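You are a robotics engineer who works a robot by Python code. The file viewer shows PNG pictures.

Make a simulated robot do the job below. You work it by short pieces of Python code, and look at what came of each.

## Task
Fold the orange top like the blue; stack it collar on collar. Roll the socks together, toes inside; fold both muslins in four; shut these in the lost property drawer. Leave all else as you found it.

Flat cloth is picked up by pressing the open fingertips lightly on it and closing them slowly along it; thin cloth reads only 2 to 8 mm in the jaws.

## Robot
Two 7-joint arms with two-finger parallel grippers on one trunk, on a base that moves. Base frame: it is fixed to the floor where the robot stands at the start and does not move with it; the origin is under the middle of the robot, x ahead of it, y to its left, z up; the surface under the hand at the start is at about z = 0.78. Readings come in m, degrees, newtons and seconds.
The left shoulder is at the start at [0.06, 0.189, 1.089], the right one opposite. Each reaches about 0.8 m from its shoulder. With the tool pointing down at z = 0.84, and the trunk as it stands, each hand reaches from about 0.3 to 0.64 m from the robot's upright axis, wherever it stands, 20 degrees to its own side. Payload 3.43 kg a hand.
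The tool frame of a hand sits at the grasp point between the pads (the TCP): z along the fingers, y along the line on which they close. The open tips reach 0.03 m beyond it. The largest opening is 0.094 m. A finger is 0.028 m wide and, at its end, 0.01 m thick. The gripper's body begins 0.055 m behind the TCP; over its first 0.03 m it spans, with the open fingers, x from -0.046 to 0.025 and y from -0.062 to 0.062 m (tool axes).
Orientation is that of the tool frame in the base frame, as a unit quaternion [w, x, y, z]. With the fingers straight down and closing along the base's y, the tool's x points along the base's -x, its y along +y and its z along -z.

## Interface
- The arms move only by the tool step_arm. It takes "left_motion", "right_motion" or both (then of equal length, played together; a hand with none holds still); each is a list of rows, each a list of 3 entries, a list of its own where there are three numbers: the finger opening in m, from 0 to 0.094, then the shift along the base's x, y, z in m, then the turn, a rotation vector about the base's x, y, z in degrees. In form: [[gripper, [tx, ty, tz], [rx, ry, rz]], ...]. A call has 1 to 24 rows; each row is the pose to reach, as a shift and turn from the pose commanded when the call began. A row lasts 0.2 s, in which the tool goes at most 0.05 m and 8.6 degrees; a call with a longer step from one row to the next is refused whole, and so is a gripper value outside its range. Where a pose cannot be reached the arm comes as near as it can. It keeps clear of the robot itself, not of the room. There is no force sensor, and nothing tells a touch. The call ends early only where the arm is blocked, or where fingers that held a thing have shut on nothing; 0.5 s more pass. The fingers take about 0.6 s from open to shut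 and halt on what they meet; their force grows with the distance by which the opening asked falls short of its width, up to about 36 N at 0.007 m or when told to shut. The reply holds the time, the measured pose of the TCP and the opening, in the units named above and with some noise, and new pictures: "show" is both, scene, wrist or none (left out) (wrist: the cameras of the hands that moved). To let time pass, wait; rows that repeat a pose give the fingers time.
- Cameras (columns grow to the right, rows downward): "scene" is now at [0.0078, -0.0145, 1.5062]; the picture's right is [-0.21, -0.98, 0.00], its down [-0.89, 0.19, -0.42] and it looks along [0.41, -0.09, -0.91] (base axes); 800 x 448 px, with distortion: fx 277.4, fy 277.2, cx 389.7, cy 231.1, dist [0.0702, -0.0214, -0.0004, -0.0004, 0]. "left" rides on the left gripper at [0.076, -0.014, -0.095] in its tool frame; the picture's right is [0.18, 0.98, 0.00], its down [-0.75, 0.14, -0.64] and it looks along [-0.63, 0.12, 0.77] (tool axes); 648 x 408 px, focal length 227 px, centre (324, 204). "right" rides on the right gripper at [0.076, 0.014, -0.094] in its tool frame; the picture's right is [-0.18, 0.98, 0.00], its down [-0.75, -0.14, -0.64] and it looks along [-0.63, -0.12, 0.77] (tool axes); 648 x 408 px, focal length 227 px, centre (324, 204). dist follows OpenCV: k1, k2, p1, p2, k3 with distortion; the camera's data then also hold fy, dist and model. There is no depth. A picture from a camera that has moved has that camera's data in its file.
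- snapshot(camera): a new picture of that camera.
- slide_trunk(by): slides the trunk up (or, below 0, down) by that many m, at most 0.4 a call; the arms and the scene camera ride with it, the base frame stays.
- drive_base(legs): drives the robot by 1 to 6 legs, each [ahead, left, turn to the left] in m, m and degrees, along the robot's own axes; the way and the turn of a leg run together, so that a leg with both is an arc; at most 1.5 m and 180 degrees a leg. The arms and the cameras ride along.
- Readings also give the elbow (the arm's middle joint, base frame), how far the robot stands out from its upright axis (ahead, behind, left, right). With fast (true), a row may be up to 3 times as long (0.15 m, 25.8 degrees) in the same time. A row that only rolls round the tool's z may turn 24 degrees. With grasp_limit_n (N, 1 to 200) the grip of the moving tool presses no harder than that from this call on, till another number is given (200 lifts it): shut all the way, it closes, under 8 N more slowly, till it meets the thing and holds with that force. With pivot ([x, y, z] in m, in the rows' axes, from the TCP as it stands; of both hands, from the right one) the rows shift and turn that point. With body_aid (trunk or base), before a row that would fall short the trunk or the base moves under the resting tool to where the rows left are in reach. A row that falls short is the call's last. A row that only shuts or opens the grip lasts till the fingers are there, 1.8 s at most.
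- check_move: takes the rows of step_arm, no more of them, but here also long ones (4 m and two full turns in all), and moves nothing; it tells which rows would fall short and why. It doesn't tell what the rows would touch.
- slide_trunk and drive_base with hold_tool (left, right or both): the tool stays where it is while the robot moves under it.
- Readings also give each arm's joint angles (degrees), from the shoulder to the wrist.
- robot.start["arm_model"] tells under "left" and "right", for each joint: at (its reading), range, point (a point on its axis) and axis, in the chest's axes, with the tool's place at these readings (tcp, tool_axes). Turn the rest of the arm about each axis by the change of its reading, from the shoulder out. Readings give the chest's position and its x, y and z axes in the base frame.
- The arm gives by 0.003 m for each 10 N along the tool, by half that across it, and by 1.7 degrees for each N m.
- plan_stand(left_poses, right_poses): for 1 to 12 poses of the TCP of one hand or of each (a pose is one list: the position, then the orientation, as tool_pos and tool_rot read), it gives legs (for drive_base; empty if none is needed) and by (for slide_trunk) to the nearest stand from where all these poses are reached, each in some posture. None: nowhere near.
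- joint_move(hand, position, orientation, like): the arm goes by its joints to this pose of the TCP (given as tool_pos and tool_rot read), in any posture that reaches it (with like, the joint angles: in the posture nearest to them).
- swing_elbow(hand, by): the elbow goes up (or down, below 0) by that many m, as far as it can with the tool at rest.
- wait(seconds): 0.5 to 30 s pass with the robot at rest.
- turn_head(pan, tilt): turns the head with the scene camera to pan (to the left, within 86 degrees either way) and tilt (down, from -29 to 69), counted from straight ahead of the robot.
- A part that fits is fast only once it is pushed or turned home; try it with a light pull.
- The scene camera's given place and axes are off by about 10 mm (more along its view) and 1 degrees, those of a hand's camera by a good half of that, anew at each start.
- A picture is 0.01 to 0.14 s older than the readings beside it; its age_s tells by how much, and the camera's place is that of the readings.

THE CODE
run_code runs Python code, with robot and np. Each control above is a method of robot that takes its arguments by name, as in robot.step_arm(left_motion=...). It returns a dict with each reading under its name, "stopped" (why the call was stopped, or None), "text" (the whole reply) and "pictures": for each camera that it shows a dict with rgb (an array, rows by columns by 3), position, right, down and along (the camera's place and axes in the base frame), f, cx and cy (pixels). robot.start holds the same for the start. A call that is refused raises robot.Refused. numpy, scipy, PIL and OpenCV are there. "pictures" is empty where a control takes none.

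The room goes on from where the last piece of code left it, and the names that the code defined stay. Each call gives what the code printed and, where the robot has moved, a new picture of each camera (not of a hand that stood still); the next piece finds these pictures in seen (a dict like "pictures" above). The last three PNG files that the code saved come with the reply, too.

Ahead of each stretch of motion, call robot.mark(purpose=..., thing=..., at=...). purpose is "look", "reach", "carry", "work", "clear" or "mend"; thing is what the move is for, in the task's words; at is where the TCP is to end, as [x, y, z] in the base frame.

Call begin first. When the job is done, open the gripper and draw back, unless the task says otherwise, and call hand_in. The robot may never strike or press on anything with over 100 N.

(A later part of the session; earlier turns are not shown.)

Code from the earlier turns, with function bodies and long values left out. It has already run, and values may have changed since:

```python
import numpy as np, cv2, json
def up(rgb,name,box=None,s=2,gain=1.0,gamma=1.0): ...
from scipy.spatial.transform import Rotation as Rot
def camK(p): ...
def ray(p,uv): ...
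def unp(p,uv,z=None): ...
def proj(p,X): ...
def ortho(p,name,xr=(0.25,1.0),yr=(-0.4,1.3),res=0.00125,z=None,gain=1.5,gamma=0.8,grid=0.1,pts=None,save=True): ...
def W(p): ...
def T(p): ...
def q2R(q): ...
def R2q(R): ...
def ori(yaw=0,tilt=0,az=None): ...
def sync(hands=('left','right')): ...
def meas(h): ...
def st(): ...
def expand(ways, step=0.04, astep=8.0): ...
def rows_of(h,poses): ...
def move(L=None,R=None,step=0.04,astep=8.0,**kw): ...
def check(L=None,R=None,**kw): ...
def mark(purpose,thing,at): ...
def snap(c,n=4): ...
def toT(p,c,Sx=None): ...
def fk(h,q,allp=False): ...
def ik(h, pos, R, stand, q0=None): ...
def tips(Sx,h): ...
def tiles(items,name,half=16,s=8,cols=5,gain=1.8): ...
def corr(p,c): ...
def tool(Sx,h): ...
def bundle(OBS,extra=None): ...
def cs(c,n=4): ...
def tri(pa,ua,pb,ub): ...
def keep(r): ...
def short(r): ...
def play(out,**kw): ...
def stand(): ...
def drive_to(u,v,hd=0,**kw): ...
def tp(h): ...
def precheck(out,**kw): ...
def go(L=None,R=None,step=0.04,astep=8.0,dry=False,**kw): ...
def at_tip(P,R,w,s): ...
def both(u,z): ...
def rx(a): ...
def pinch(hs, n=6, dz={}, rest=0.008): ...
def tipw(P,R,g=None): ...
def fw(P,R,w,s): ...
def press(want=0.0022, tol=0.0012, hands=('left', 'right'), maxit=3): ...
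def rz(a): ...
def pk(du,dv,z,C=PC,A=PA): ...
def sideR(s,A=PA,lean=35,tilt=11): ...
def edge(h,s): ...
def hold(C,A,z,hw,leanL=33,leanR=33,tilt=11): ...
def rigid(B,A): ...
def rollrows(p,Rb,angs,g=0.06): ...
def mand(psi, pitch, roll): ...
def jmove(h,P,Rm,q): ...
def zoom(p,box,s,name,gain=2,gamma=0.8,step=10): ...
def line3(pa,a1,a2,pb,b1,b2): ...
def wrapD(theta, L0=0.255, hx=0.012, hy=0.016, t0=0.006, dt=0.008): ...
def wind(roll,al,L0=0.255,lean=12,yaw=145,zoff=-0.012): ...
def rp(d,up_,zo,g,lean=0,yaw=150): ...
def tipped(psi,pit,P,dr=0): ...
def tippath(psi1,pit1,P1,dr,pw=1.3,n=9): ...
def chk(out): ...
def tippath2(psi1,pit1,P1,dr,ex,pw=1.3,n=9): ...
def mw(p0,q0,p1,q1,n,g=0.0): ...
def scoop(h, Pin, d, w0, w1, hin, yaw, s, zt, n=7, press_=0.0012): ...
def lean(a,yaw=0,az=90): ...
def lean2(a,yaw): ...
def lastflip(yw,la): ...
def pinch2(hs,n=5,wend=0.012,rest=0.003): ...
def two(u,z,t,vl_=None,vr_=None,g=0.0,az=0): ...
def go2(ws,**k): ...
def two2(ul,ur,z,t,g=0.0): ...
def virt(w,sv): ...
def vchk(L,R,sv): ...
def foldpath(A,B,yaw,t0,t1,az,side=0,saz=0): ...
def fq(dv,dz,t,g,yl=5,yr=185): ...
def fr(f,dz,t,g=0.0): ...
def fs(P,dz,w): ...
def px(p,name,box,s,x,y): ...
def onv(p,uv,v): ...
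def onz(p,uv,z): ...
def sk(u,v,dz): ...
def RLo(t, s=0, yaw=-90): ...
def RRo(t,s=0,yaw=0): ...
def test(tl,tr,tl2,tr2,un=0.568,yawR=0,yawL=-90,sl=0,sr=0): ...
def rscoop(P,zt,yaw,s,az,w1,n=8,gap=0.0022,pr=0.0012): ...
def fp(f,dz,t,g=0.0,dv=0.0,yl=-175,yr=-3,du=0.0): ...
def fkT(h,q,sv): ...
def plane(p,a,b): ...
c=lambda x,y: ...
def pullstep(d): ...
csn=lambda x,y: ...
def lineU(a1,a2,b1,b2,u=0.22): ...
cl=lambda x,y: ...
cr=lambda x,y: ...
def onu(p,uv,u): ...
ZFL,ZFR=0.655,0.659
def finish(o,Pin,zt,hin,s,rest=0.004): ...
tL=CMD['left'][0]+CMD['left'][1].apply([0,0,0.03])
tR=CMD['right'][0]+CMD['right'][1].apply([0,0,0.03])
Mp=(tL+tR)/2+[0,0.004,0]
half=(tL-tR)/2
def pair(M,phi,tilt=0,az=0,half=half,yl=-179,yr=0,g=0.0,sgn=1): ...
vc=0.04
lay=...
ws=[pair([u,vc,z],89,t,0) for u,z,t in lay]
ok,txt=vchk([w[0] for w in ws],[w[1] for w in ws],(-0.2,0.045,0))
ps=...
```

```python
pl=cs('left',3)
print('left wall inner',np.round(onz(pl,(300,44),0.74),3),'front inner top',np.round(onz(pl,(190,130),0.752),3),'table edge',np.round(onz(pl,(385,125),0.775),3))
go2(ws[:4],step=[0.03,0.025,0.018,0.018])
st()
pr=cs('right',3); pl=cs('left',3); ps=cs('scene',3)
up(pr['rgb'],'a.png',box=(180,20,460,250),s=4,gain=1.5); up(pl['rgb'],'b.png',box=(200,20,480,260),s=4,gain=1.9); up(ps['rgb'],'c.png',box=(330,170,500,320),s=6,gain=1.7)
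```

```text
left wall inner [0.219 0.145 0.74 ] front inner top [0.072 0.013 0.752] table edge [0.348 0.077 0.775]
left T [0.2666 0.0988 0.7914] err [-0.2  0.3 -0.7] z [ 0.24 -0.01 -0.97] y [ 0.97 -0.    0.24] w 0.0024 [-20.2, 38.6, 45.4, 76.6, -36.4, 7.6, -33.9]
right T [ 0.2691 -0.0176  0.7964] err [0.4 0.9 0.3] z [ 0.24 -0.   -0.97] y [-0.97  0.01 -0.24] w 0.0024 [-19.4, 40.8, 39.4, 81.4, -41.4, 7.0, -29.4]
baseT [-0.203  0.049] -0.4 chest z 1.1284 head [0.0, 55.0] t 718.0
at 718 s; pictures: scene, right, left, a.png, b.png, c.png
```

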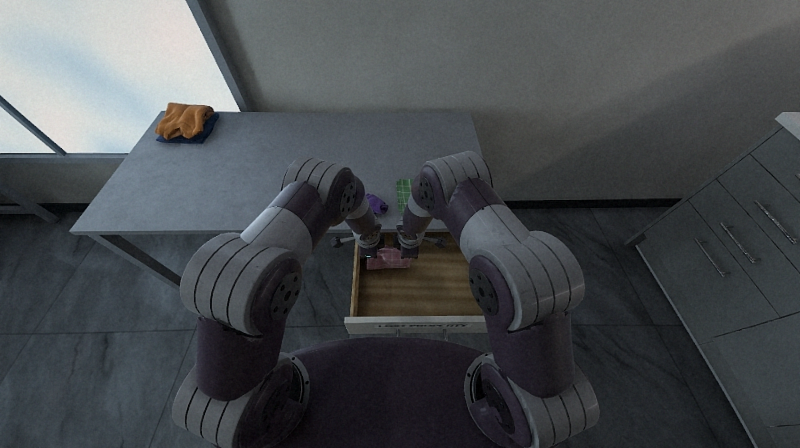

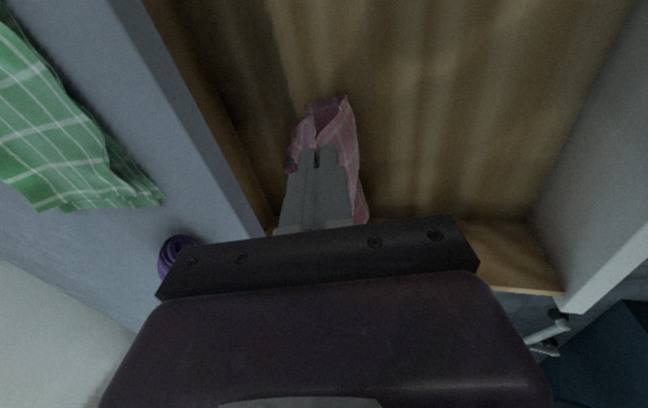

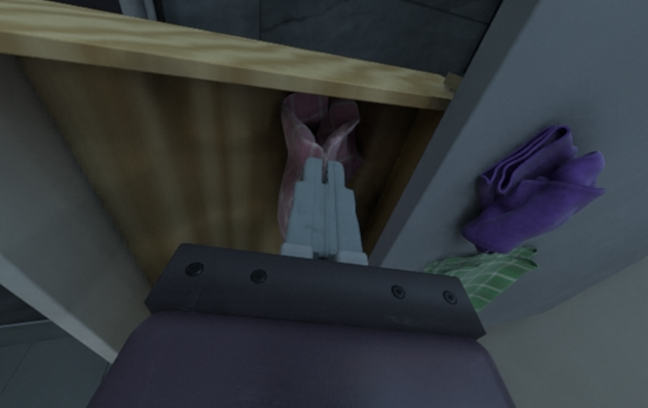

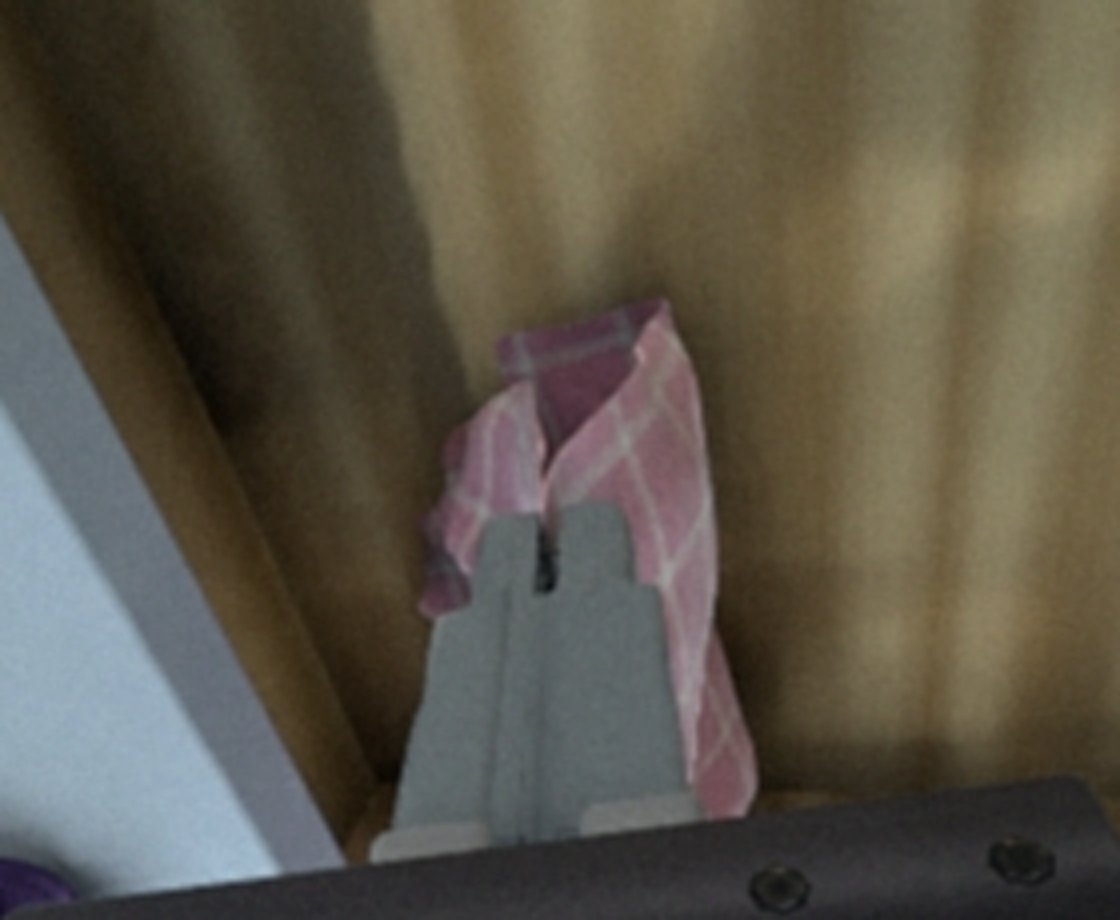

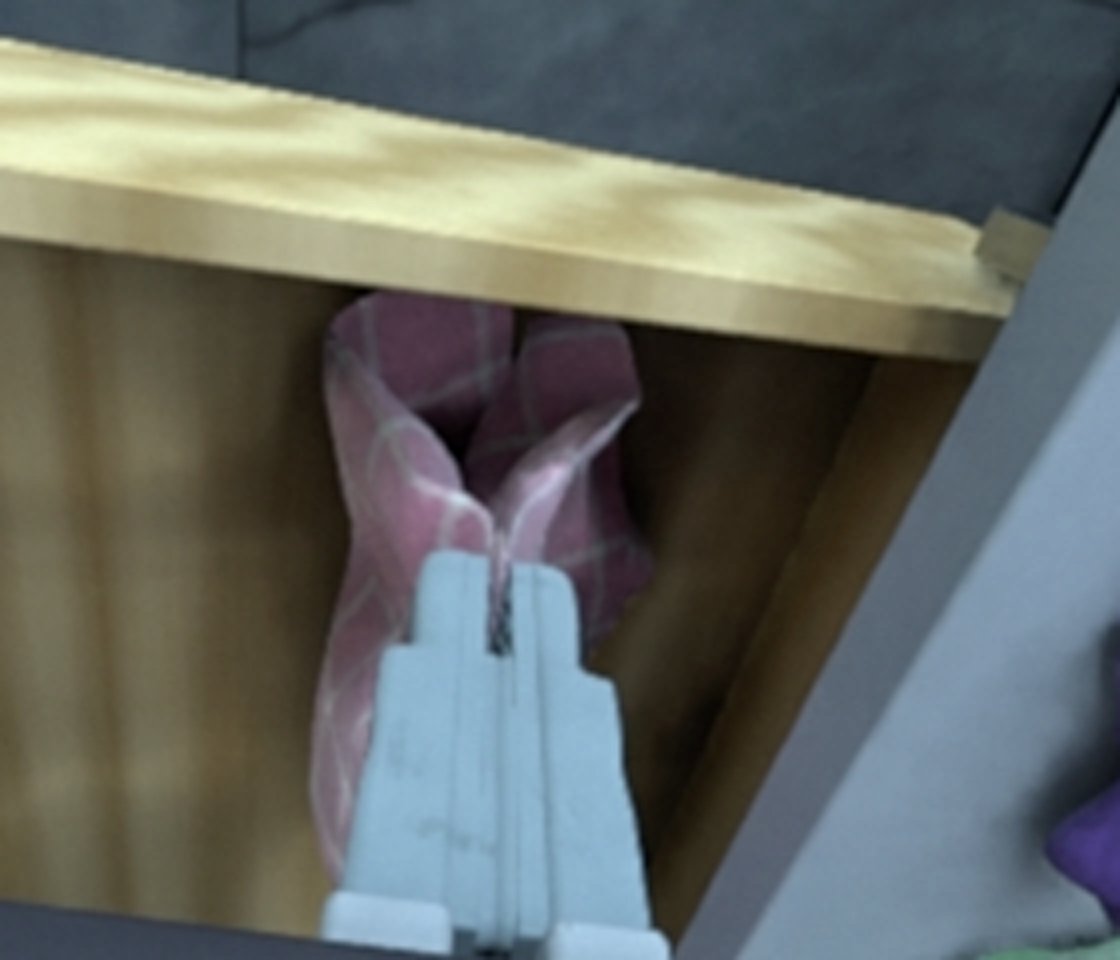

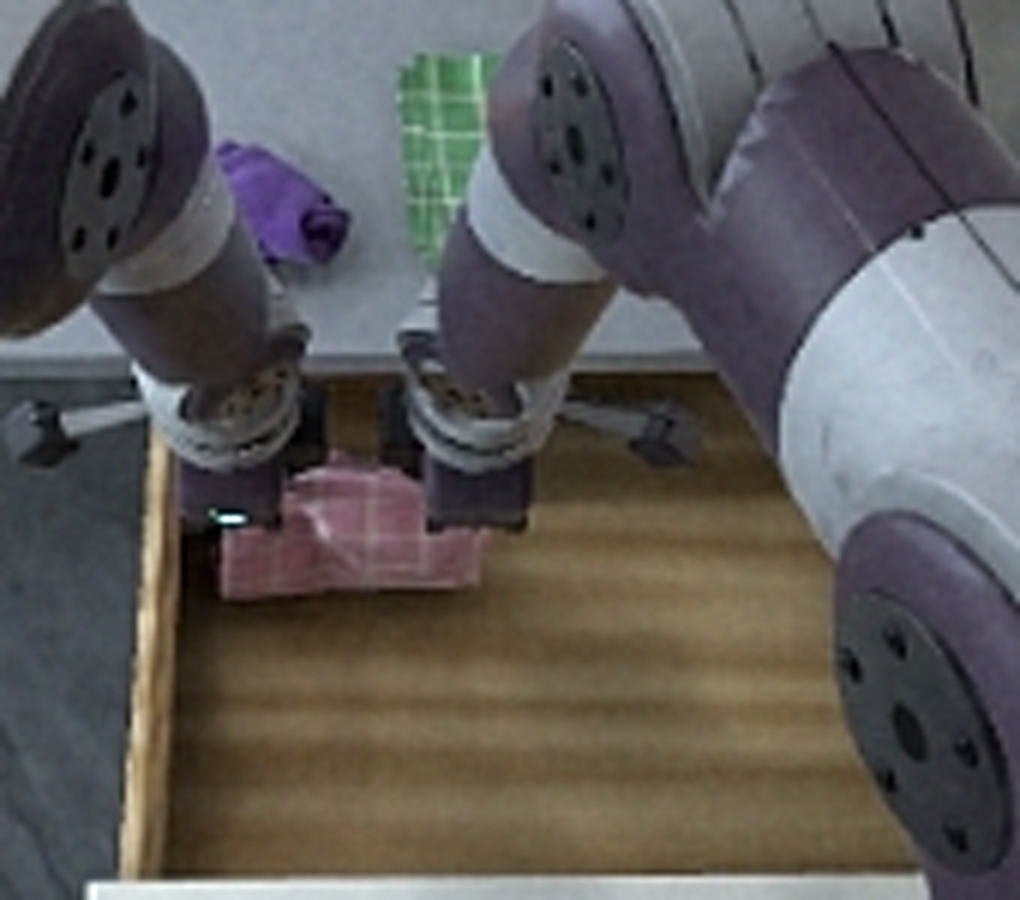

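```python
lay2=[(0.258,0.787,9),(0.225,0.778,5),(0.205,0.752,4)]
ws=[pair([u,vc,z],89,t,0) for u,z,t in lay2]
go2(ws,step=[0.014,0.014,0.016])
st()
pr=cs('right',3); pl=cs('left',3); ps=cs('scene',3)
up(pr['rgb'],'a.png',box=(140,20,420,250),s=4,gain=1.5); up(pl['rgb'],'b.png',box=(240,20,520,260),s=4,gain=1.9); up(ps['rgb'],'c.png',box=(330,170,500,320),s=6,gain=1.7)
```

```text
left T [0.202  0.0986 0.7798] err [ 0.1  0.1 -0.1] z [ 0.07 -0.   -1.  ] y [ 1.   -0.    0.07] w 0.0024 [-22.1, 45.2, 30.6, 94.4, -14.3, 6.1, -53.3]
right T [ 0.2046 -0.0177  0.7842] err [0.8 0.8 0.3] z [ 0.07 -0.   -1.  ] y [-1.    0.02 -0.07] w 0.0024 [-21.0, 49.1, 21.6, 100.8, -19.4, 4.7, -49.2]
baseT [-0.203  0.049] -0.4 chest z 1.1284 head [0.0, 55.0] t 720.0
at 720 s; pictures: scene, right, left, a.png, b.png, c.png
```

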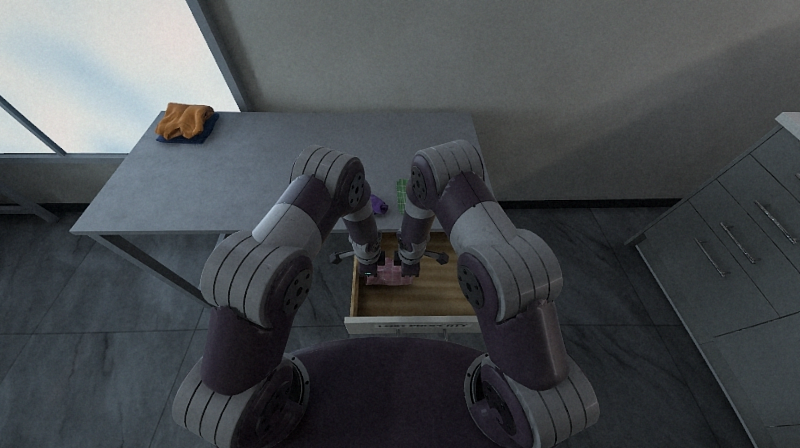

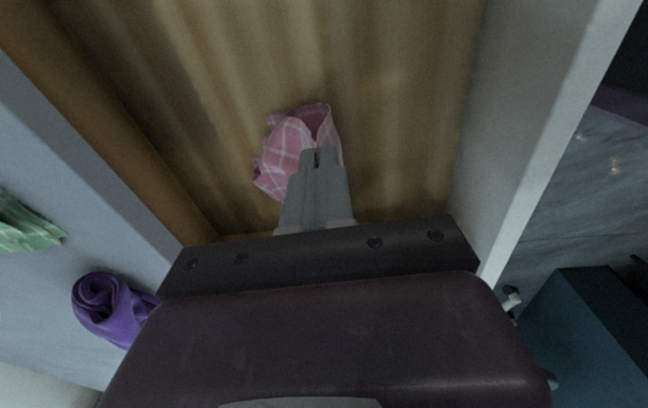

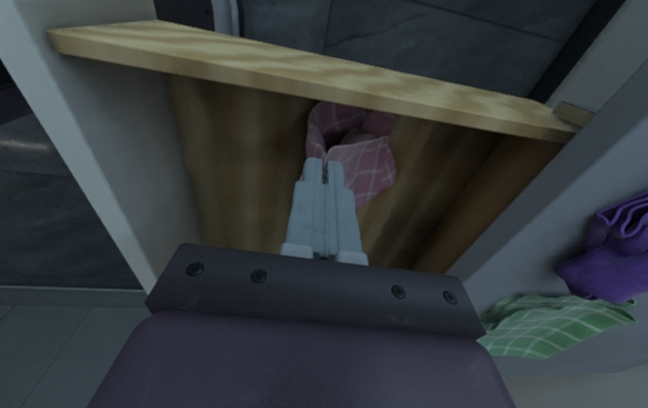

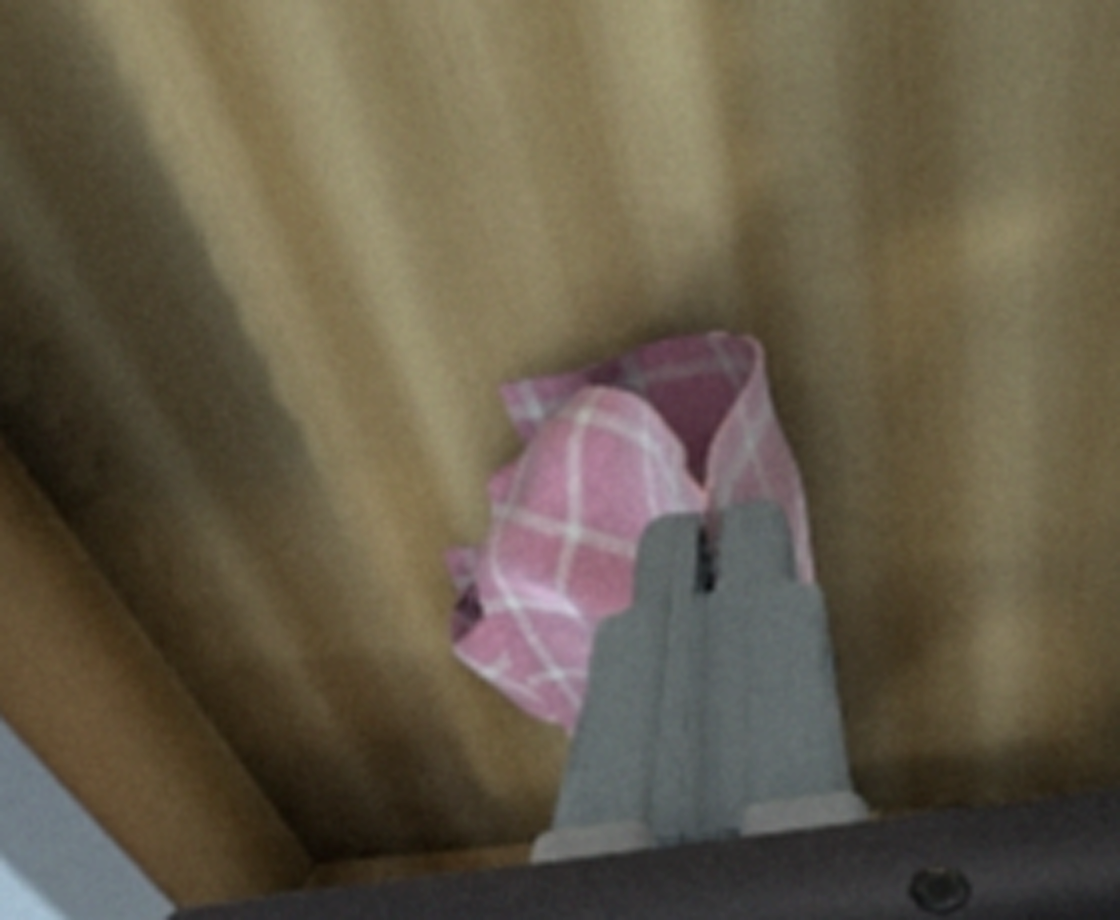

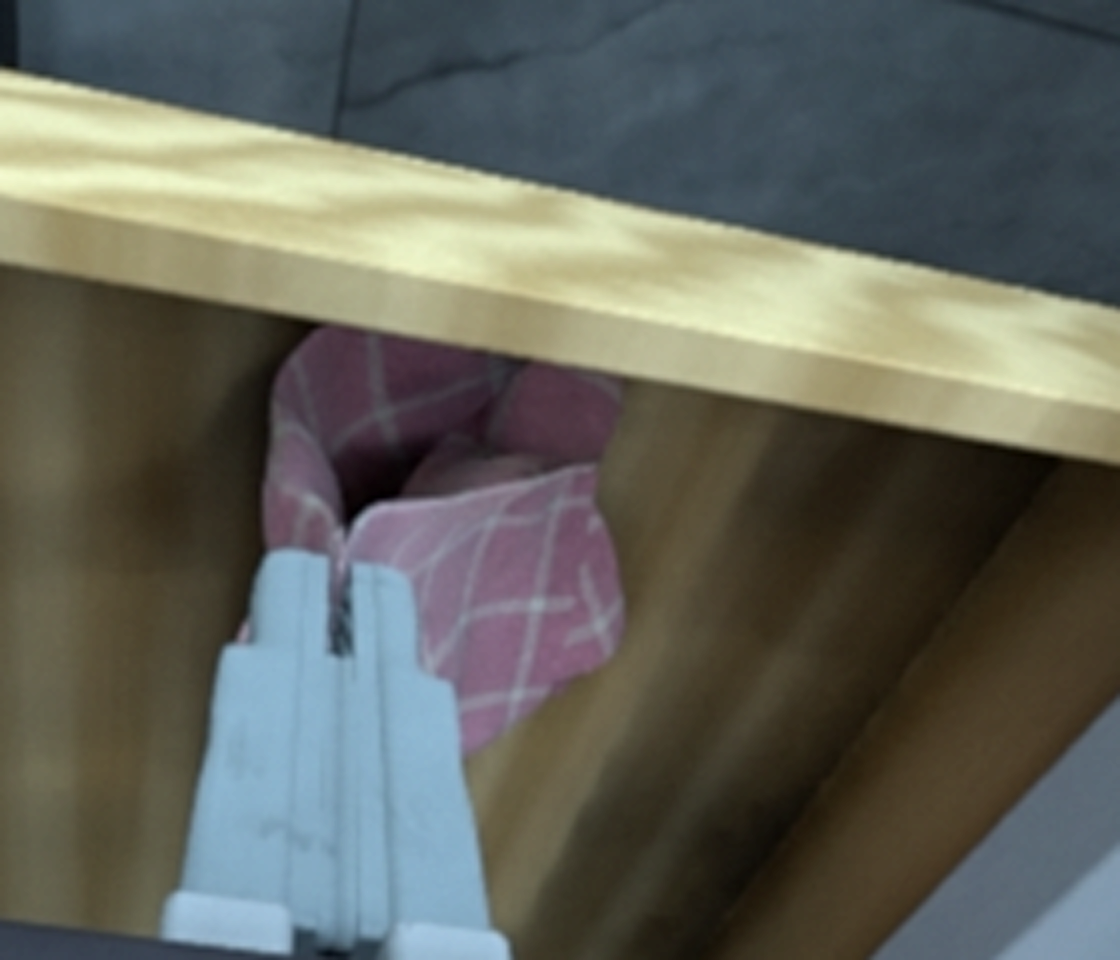

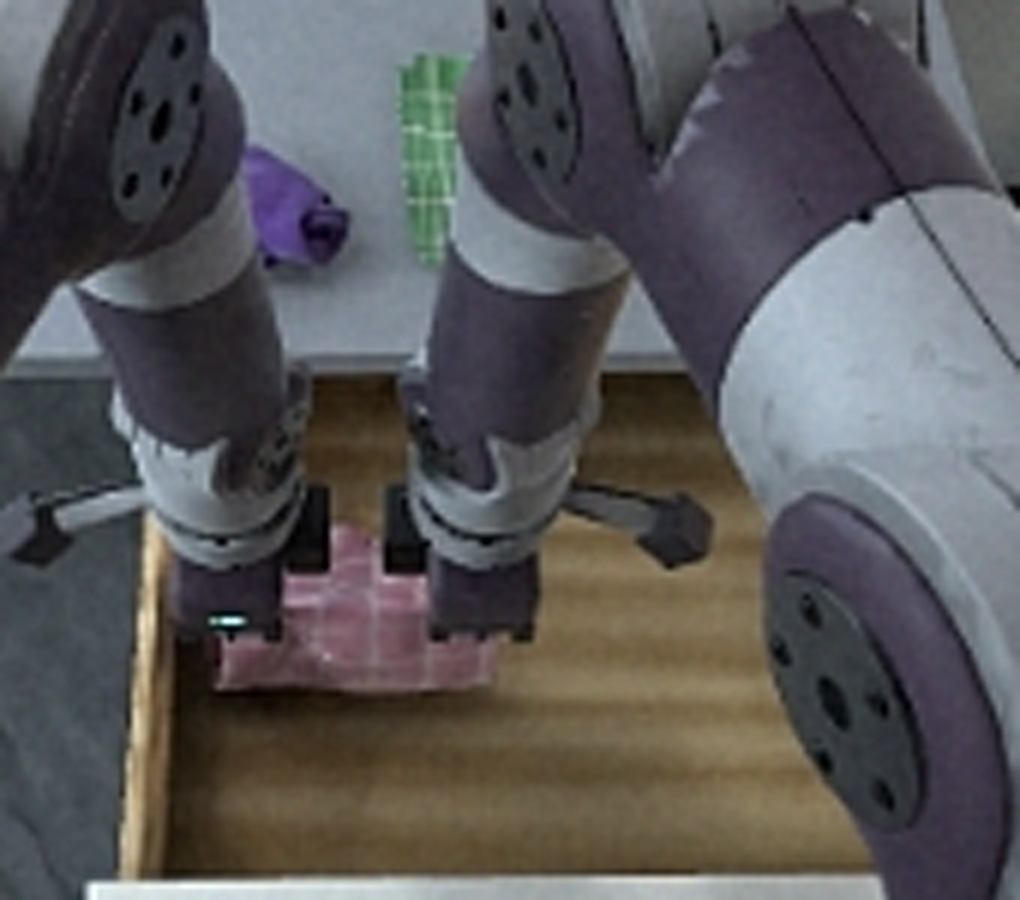

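```python
pr=cs('right',10); pl=cs('left',10)
up(pr['rgb'],'a.png',box=(235,90,365,215),s=8,gain=1.7); up(pl['rgb'],'b.png',box=(290,90,420,220),s=8,gain=2.4)
for n,uv in (('under hem right corner',(140+503/4,20+388/4)),('under bend',(140+730/4,20+335/4)),('far pt',(140+447/4,20+550/4))): print(n,np.round(onz(pr,uv,0.657),3))
print(np.round(onz(pl,(240+620/4,20+385/4),0.657),3))
```

```text
under hem right corner [ 0.273 -0.027  0.657]
under bend [ 0.212 -0.029  0.657]
far pt [0.306 0.016 0.657]
[0.277 0.118 0.657]
at 720 s; pictures: a.png, b.png
```

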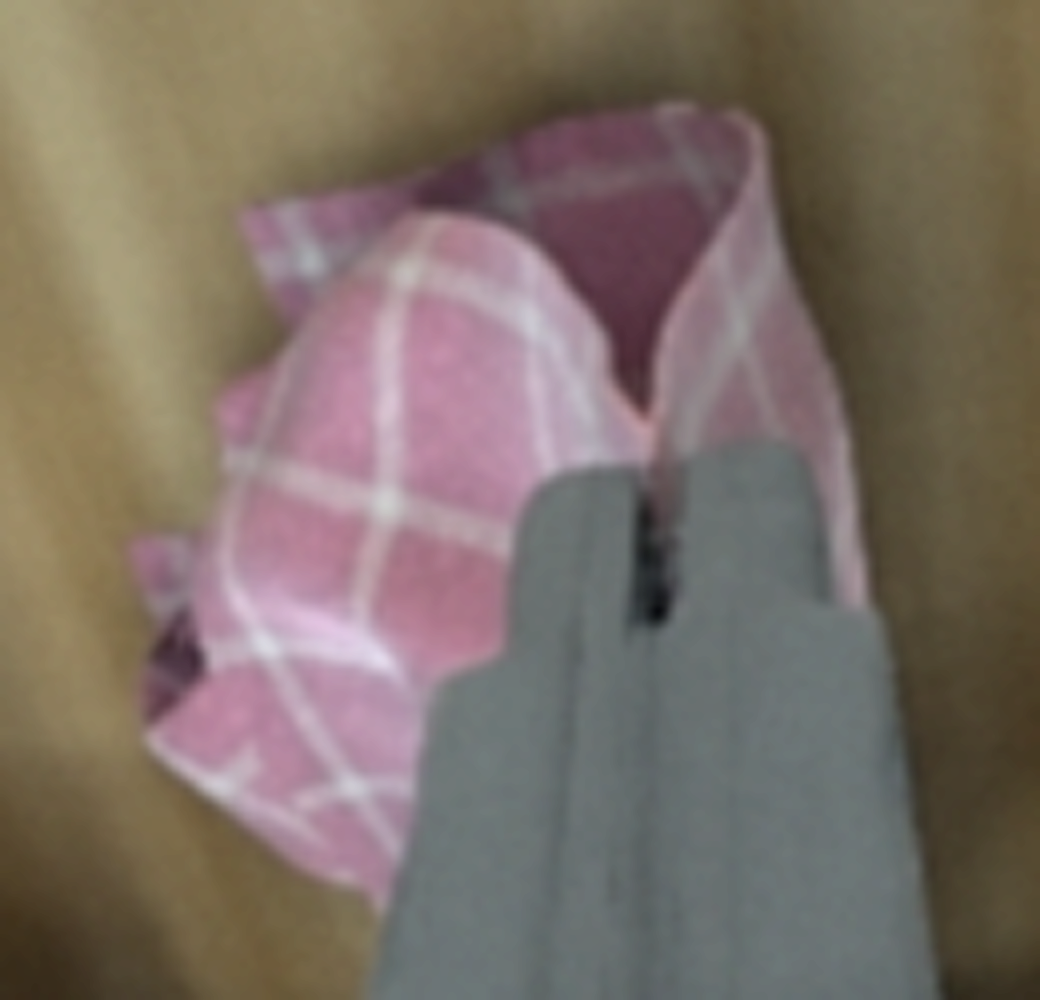

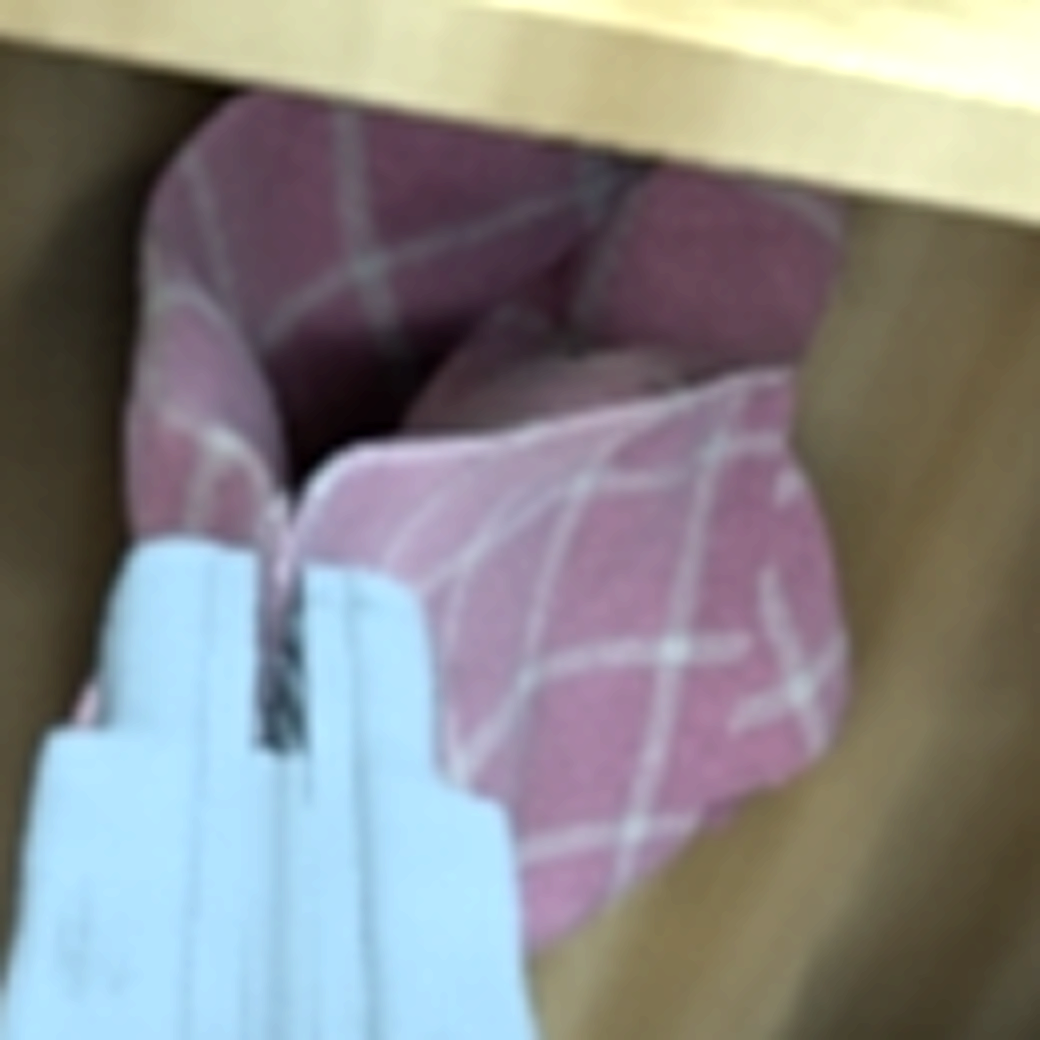

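```python
vc=0.045
comb=[(0.028,0.905,0),(0.028,0.85,0),(0.068,0.84,0),(0.105,0.82,0),(0.135,0.79,0),(0.16,0.76,0),(0.185,0.735,0),(0.21,0.71,0),(0.235,0.675,0),(0.25,0.663,0),(0.275,0.663,0)]
for bu in (-0.27,-0.29,-0.31):
    ws=[pair([u,vc,z],89,t,0) for u,z,t in [(0.205+bu+0.203,0.905,0)]+comb]
    print(bu,vchk([w[0] for w in ws],[w[1] for w in ws],(bu,0.047,0))[1][:260])
```

```text
-0.27 every row is in reach
-0.29 every row is in reach
-0.31 every row is in reach
at 720 s; pictures: scene
```

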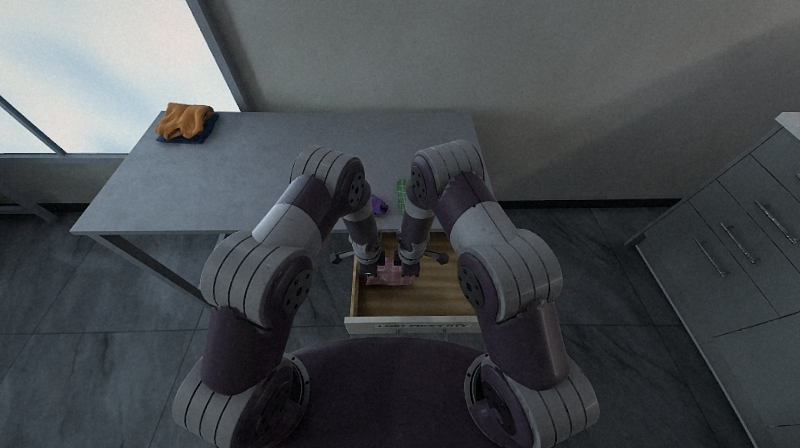

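```python
mark('mend','pink muslin',[0.25,0.045,0.69])
go2([pair([0.20,0.042,0.83],89),pair([0.165,vc,0.912],89)],step=0.03)
drive_to(-0.30,0.047); st()
pr=cs('right',5); pl=cs('left',5); ps=cs('scene',4)
up(pr['rgb'],'a.png',box=(220,50,420,240),s=5,gain=1.5); up(pl['rgb'],'b.png',box=(220,50,420,240),s=5,gain=1.9); up(ps['rgb'],'c.png',box=(320,190,500,330),s=6,gain=1.7)
```

```text
left T [0.0696 0.1039 0.939 ] err [0. 0. 0.] z [-0. -0. -1.] y [ 1.  0. -0.] w 0.0024 [-22.7, 20.3, 20.4, 114.0, 0.4, 25.2, -67.4]
right T [ 0.073  -0.0133  0.943 ] err [0. 0. 0.] z [-0.01  0.   -1.  ] y [-1.    0.01  0.01] w 0.0024 [-23.0, 26.7, 8.3, 120.1, 0.1, 24.9, -66.4]
baseT [-0.299  0.047] -0.2 chest z 1.1284 head [0.0, 55.0] t 723.7
at 724 s; pictures: scene, right, left, a.png, b.png, c.png
```

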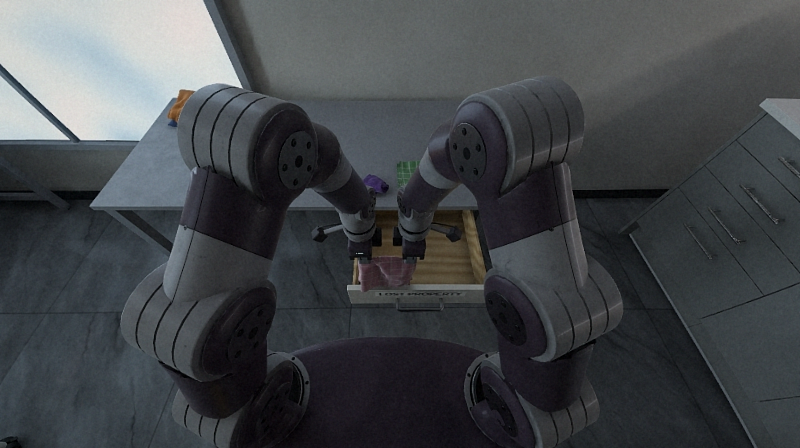

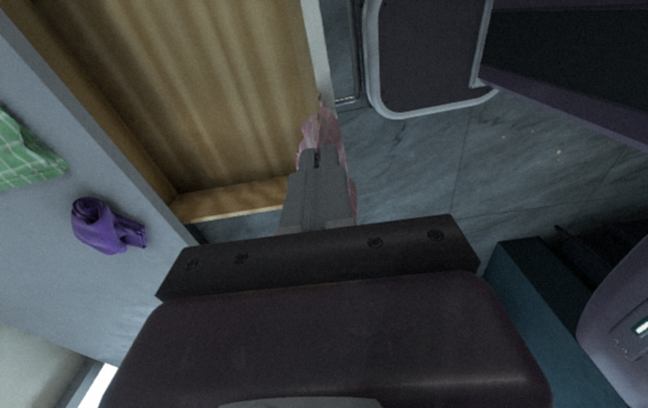

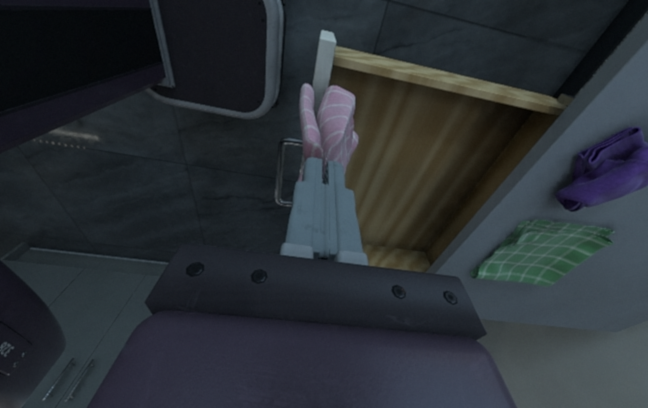

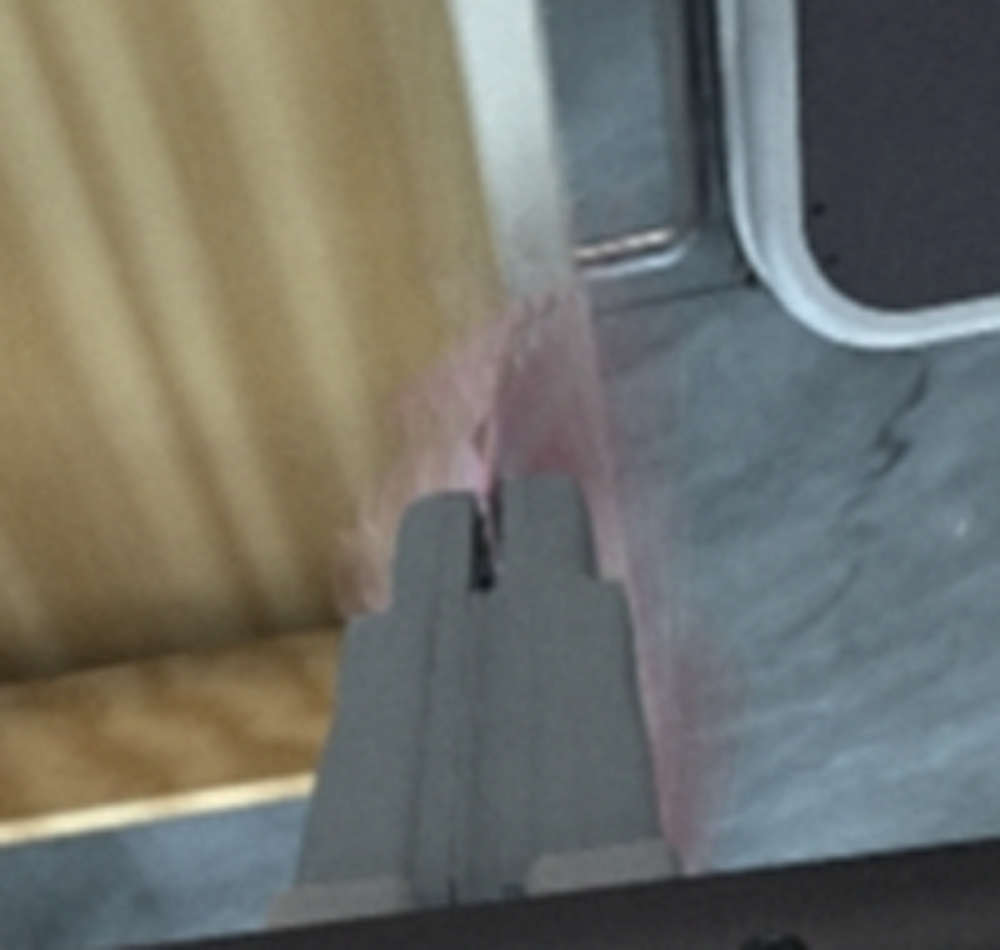

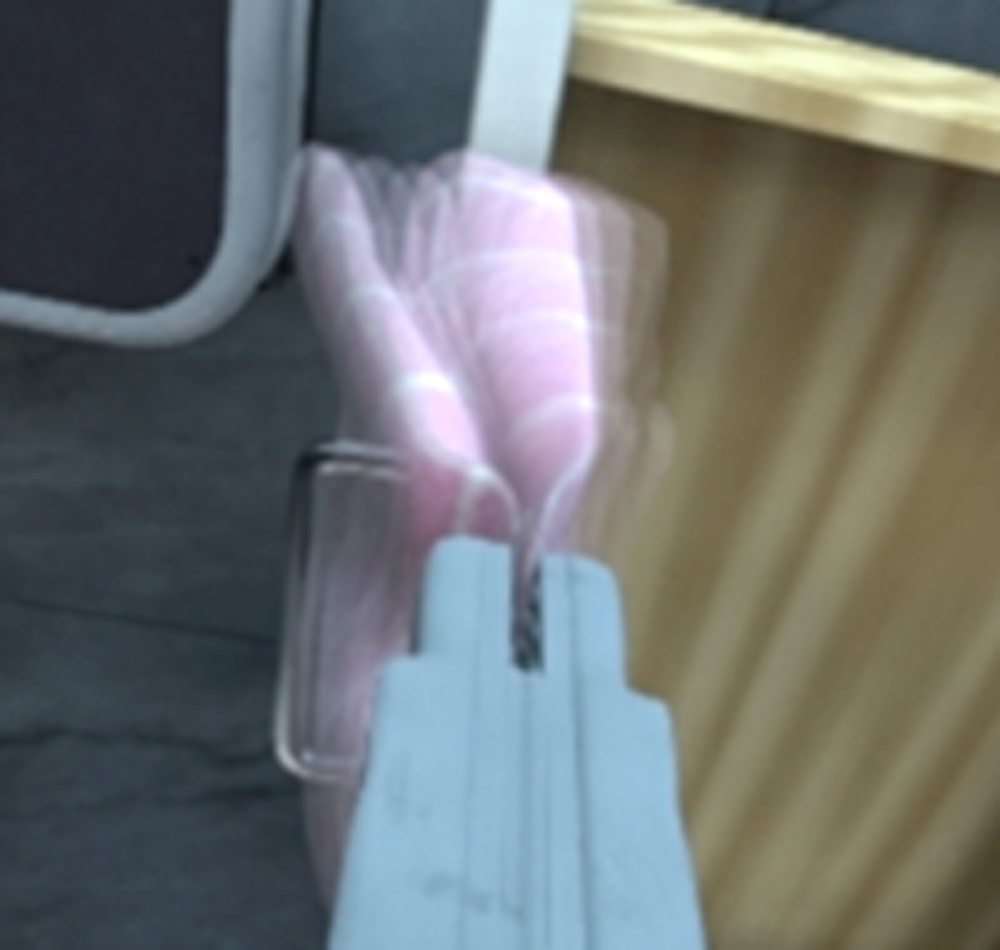

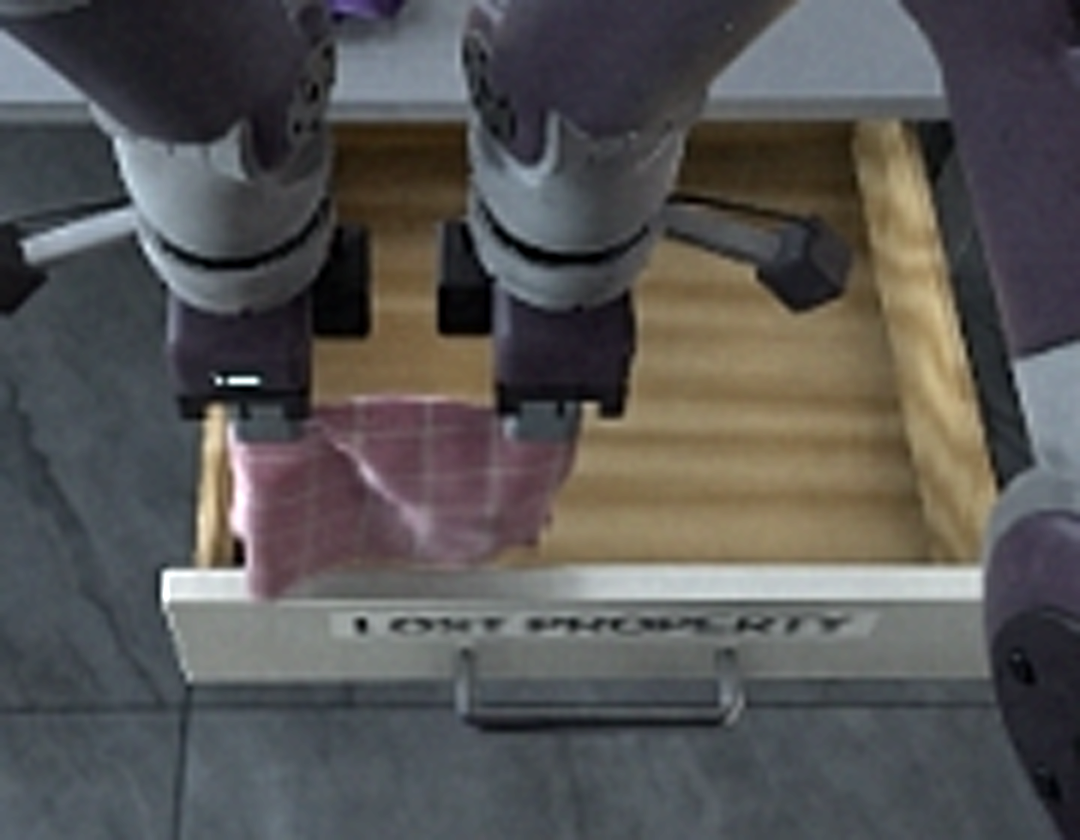

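```python
pr=cs('right',1); pl=cs('left',1); ps=cs('scene',1)
up(pr['rgb'],'a.png',box=(220,50,420,240),s=5,gain=1.5); up(pl['rgb'],'b.png',box=(220,50,420,240),s=5,gain=1.5); up(ps['rgb'],'c.png',box=(320,190,500,330),s=6,gain=1.7)
half2=half*(1+0.0015/np.linalg.norm(half))
ws=[pair([u,vc,z],89,t,0,half=half2) for u,z,t in [(0.010,0.912,0),(0.010,0.86,0),(0.04,0.848,0)]+comb[2:5]]
go2(ws,dry=True)
```

```text
ok
at 728 s; pictures: scene, a.png, b.png, c.png
```

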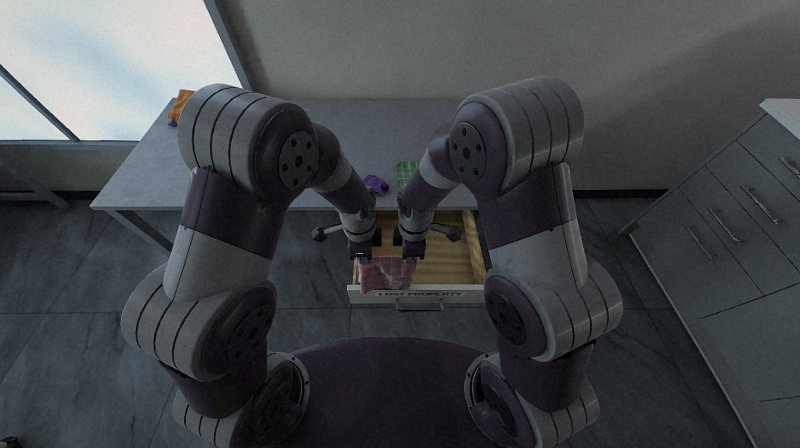

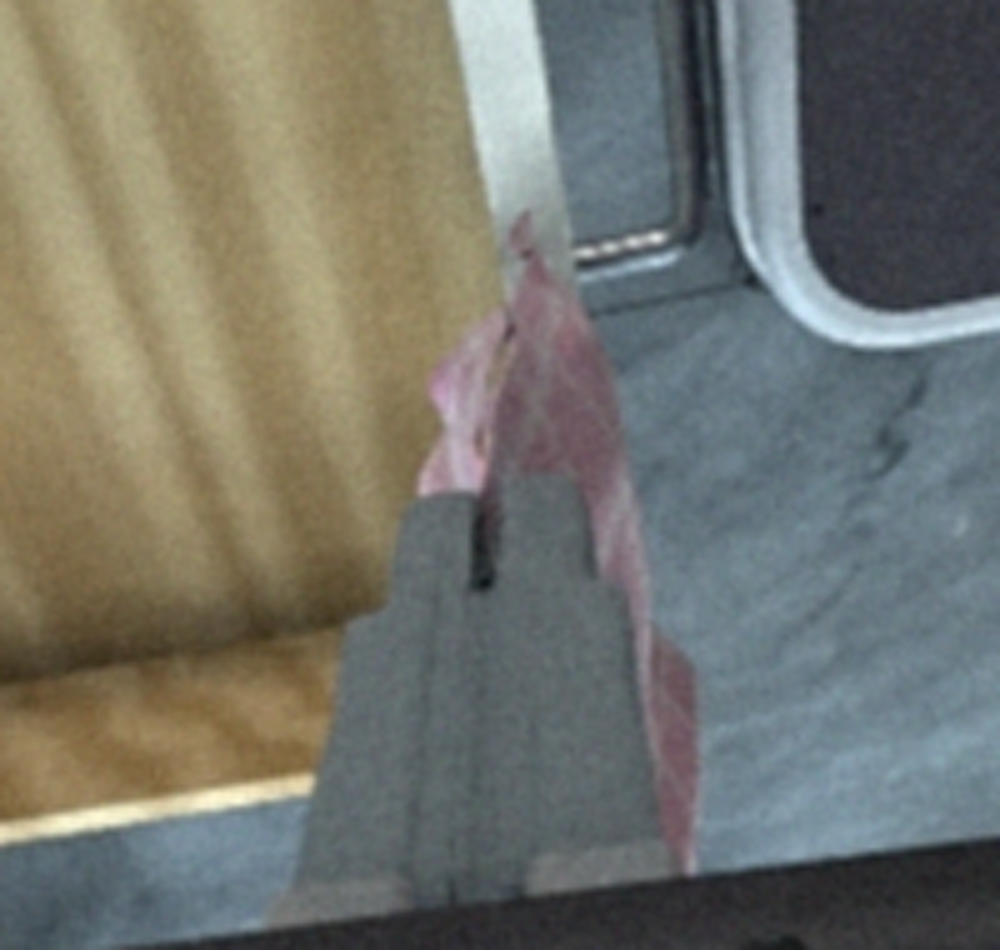

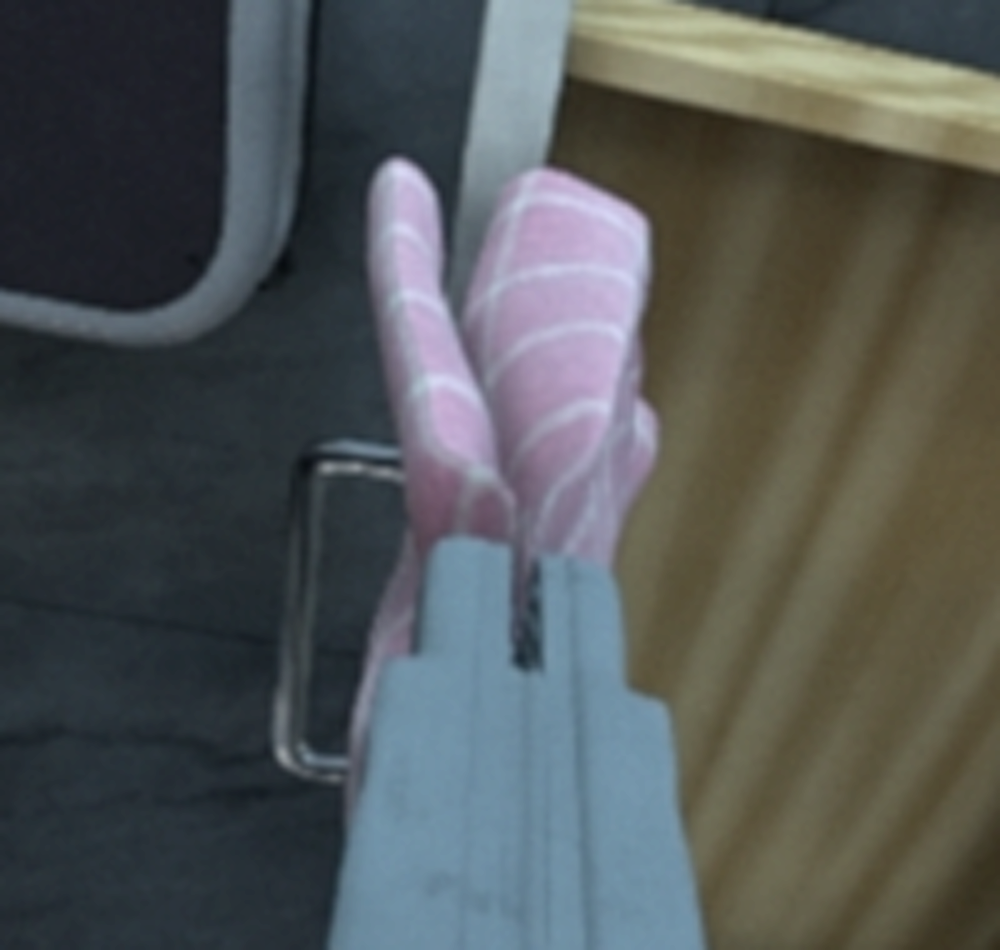

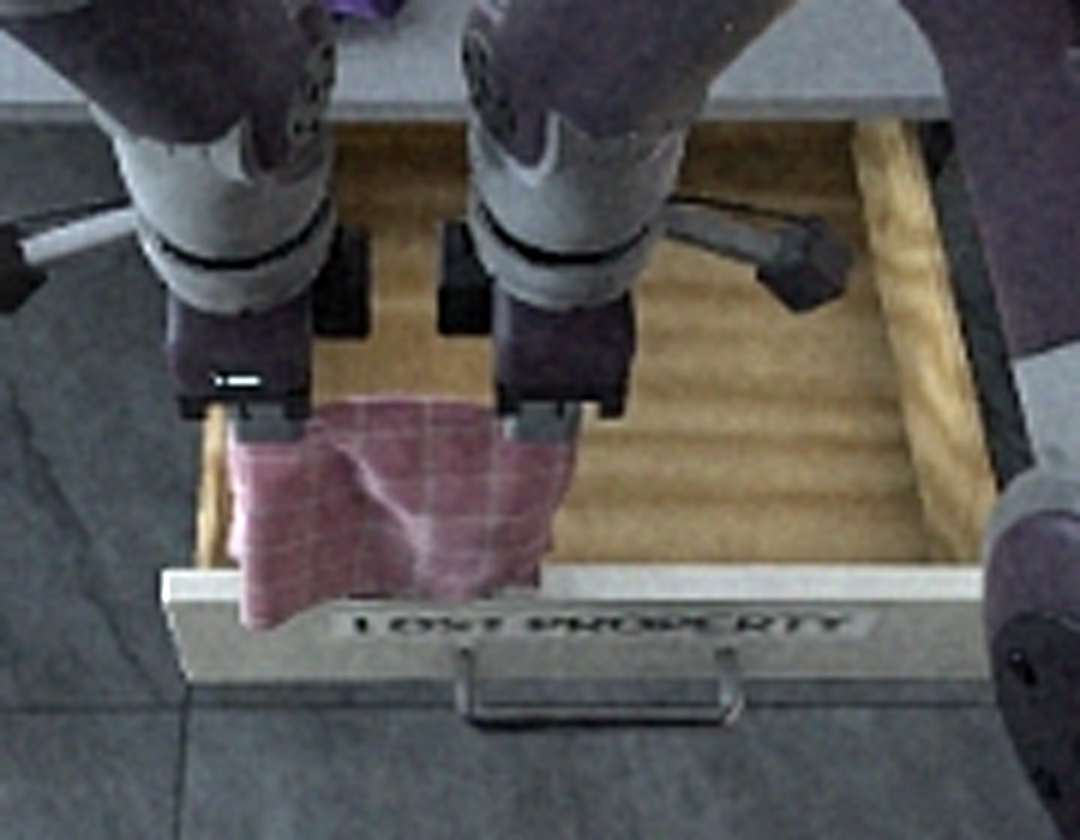

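```python
go2(ws,step=[0.015,0.018,0.015,0.015,0.015,0.015])
st()
pr=cs('right',1); pl=cs('left',1); ps=cs('scene',1)
up(pr['rgb'],'a.png',box=(250,30,520,260),s=4,gain=1.5); up(pl['rgb'],'b.png',box=(130,30,400,260),s=4,gain=1.6); up(ps['rgb'],'c.png',box=(320,190,500,330),s=6,gain=1.7)
```

```text
left T [0.1311 0.1052 0.8186] err [-2.9  0.2  0.6] z [-0. -0. -1.] y [ 1.  0. -0.] w 0.0024 [-19.0, 44.2, 23.7, 93.4, 0.6, 18.5, -71.4]
right T [ 0.1334 -0.0148  0.8231] err [-2.6  0.2  1.1] z [ 0.  0. -1.] y [-1.    0.01 -0.  ] w 0.0024 [-19.3, 49.3, 12.6, 100.3, -0.4, 17.4, -69.5]
baseT [-0.3    0.047] -0.2 chest z 1.1284 head [0.0, 55.0] t 731.8
at 732 s; pictures: scene, right, left, a.png, b.png, c.png
```

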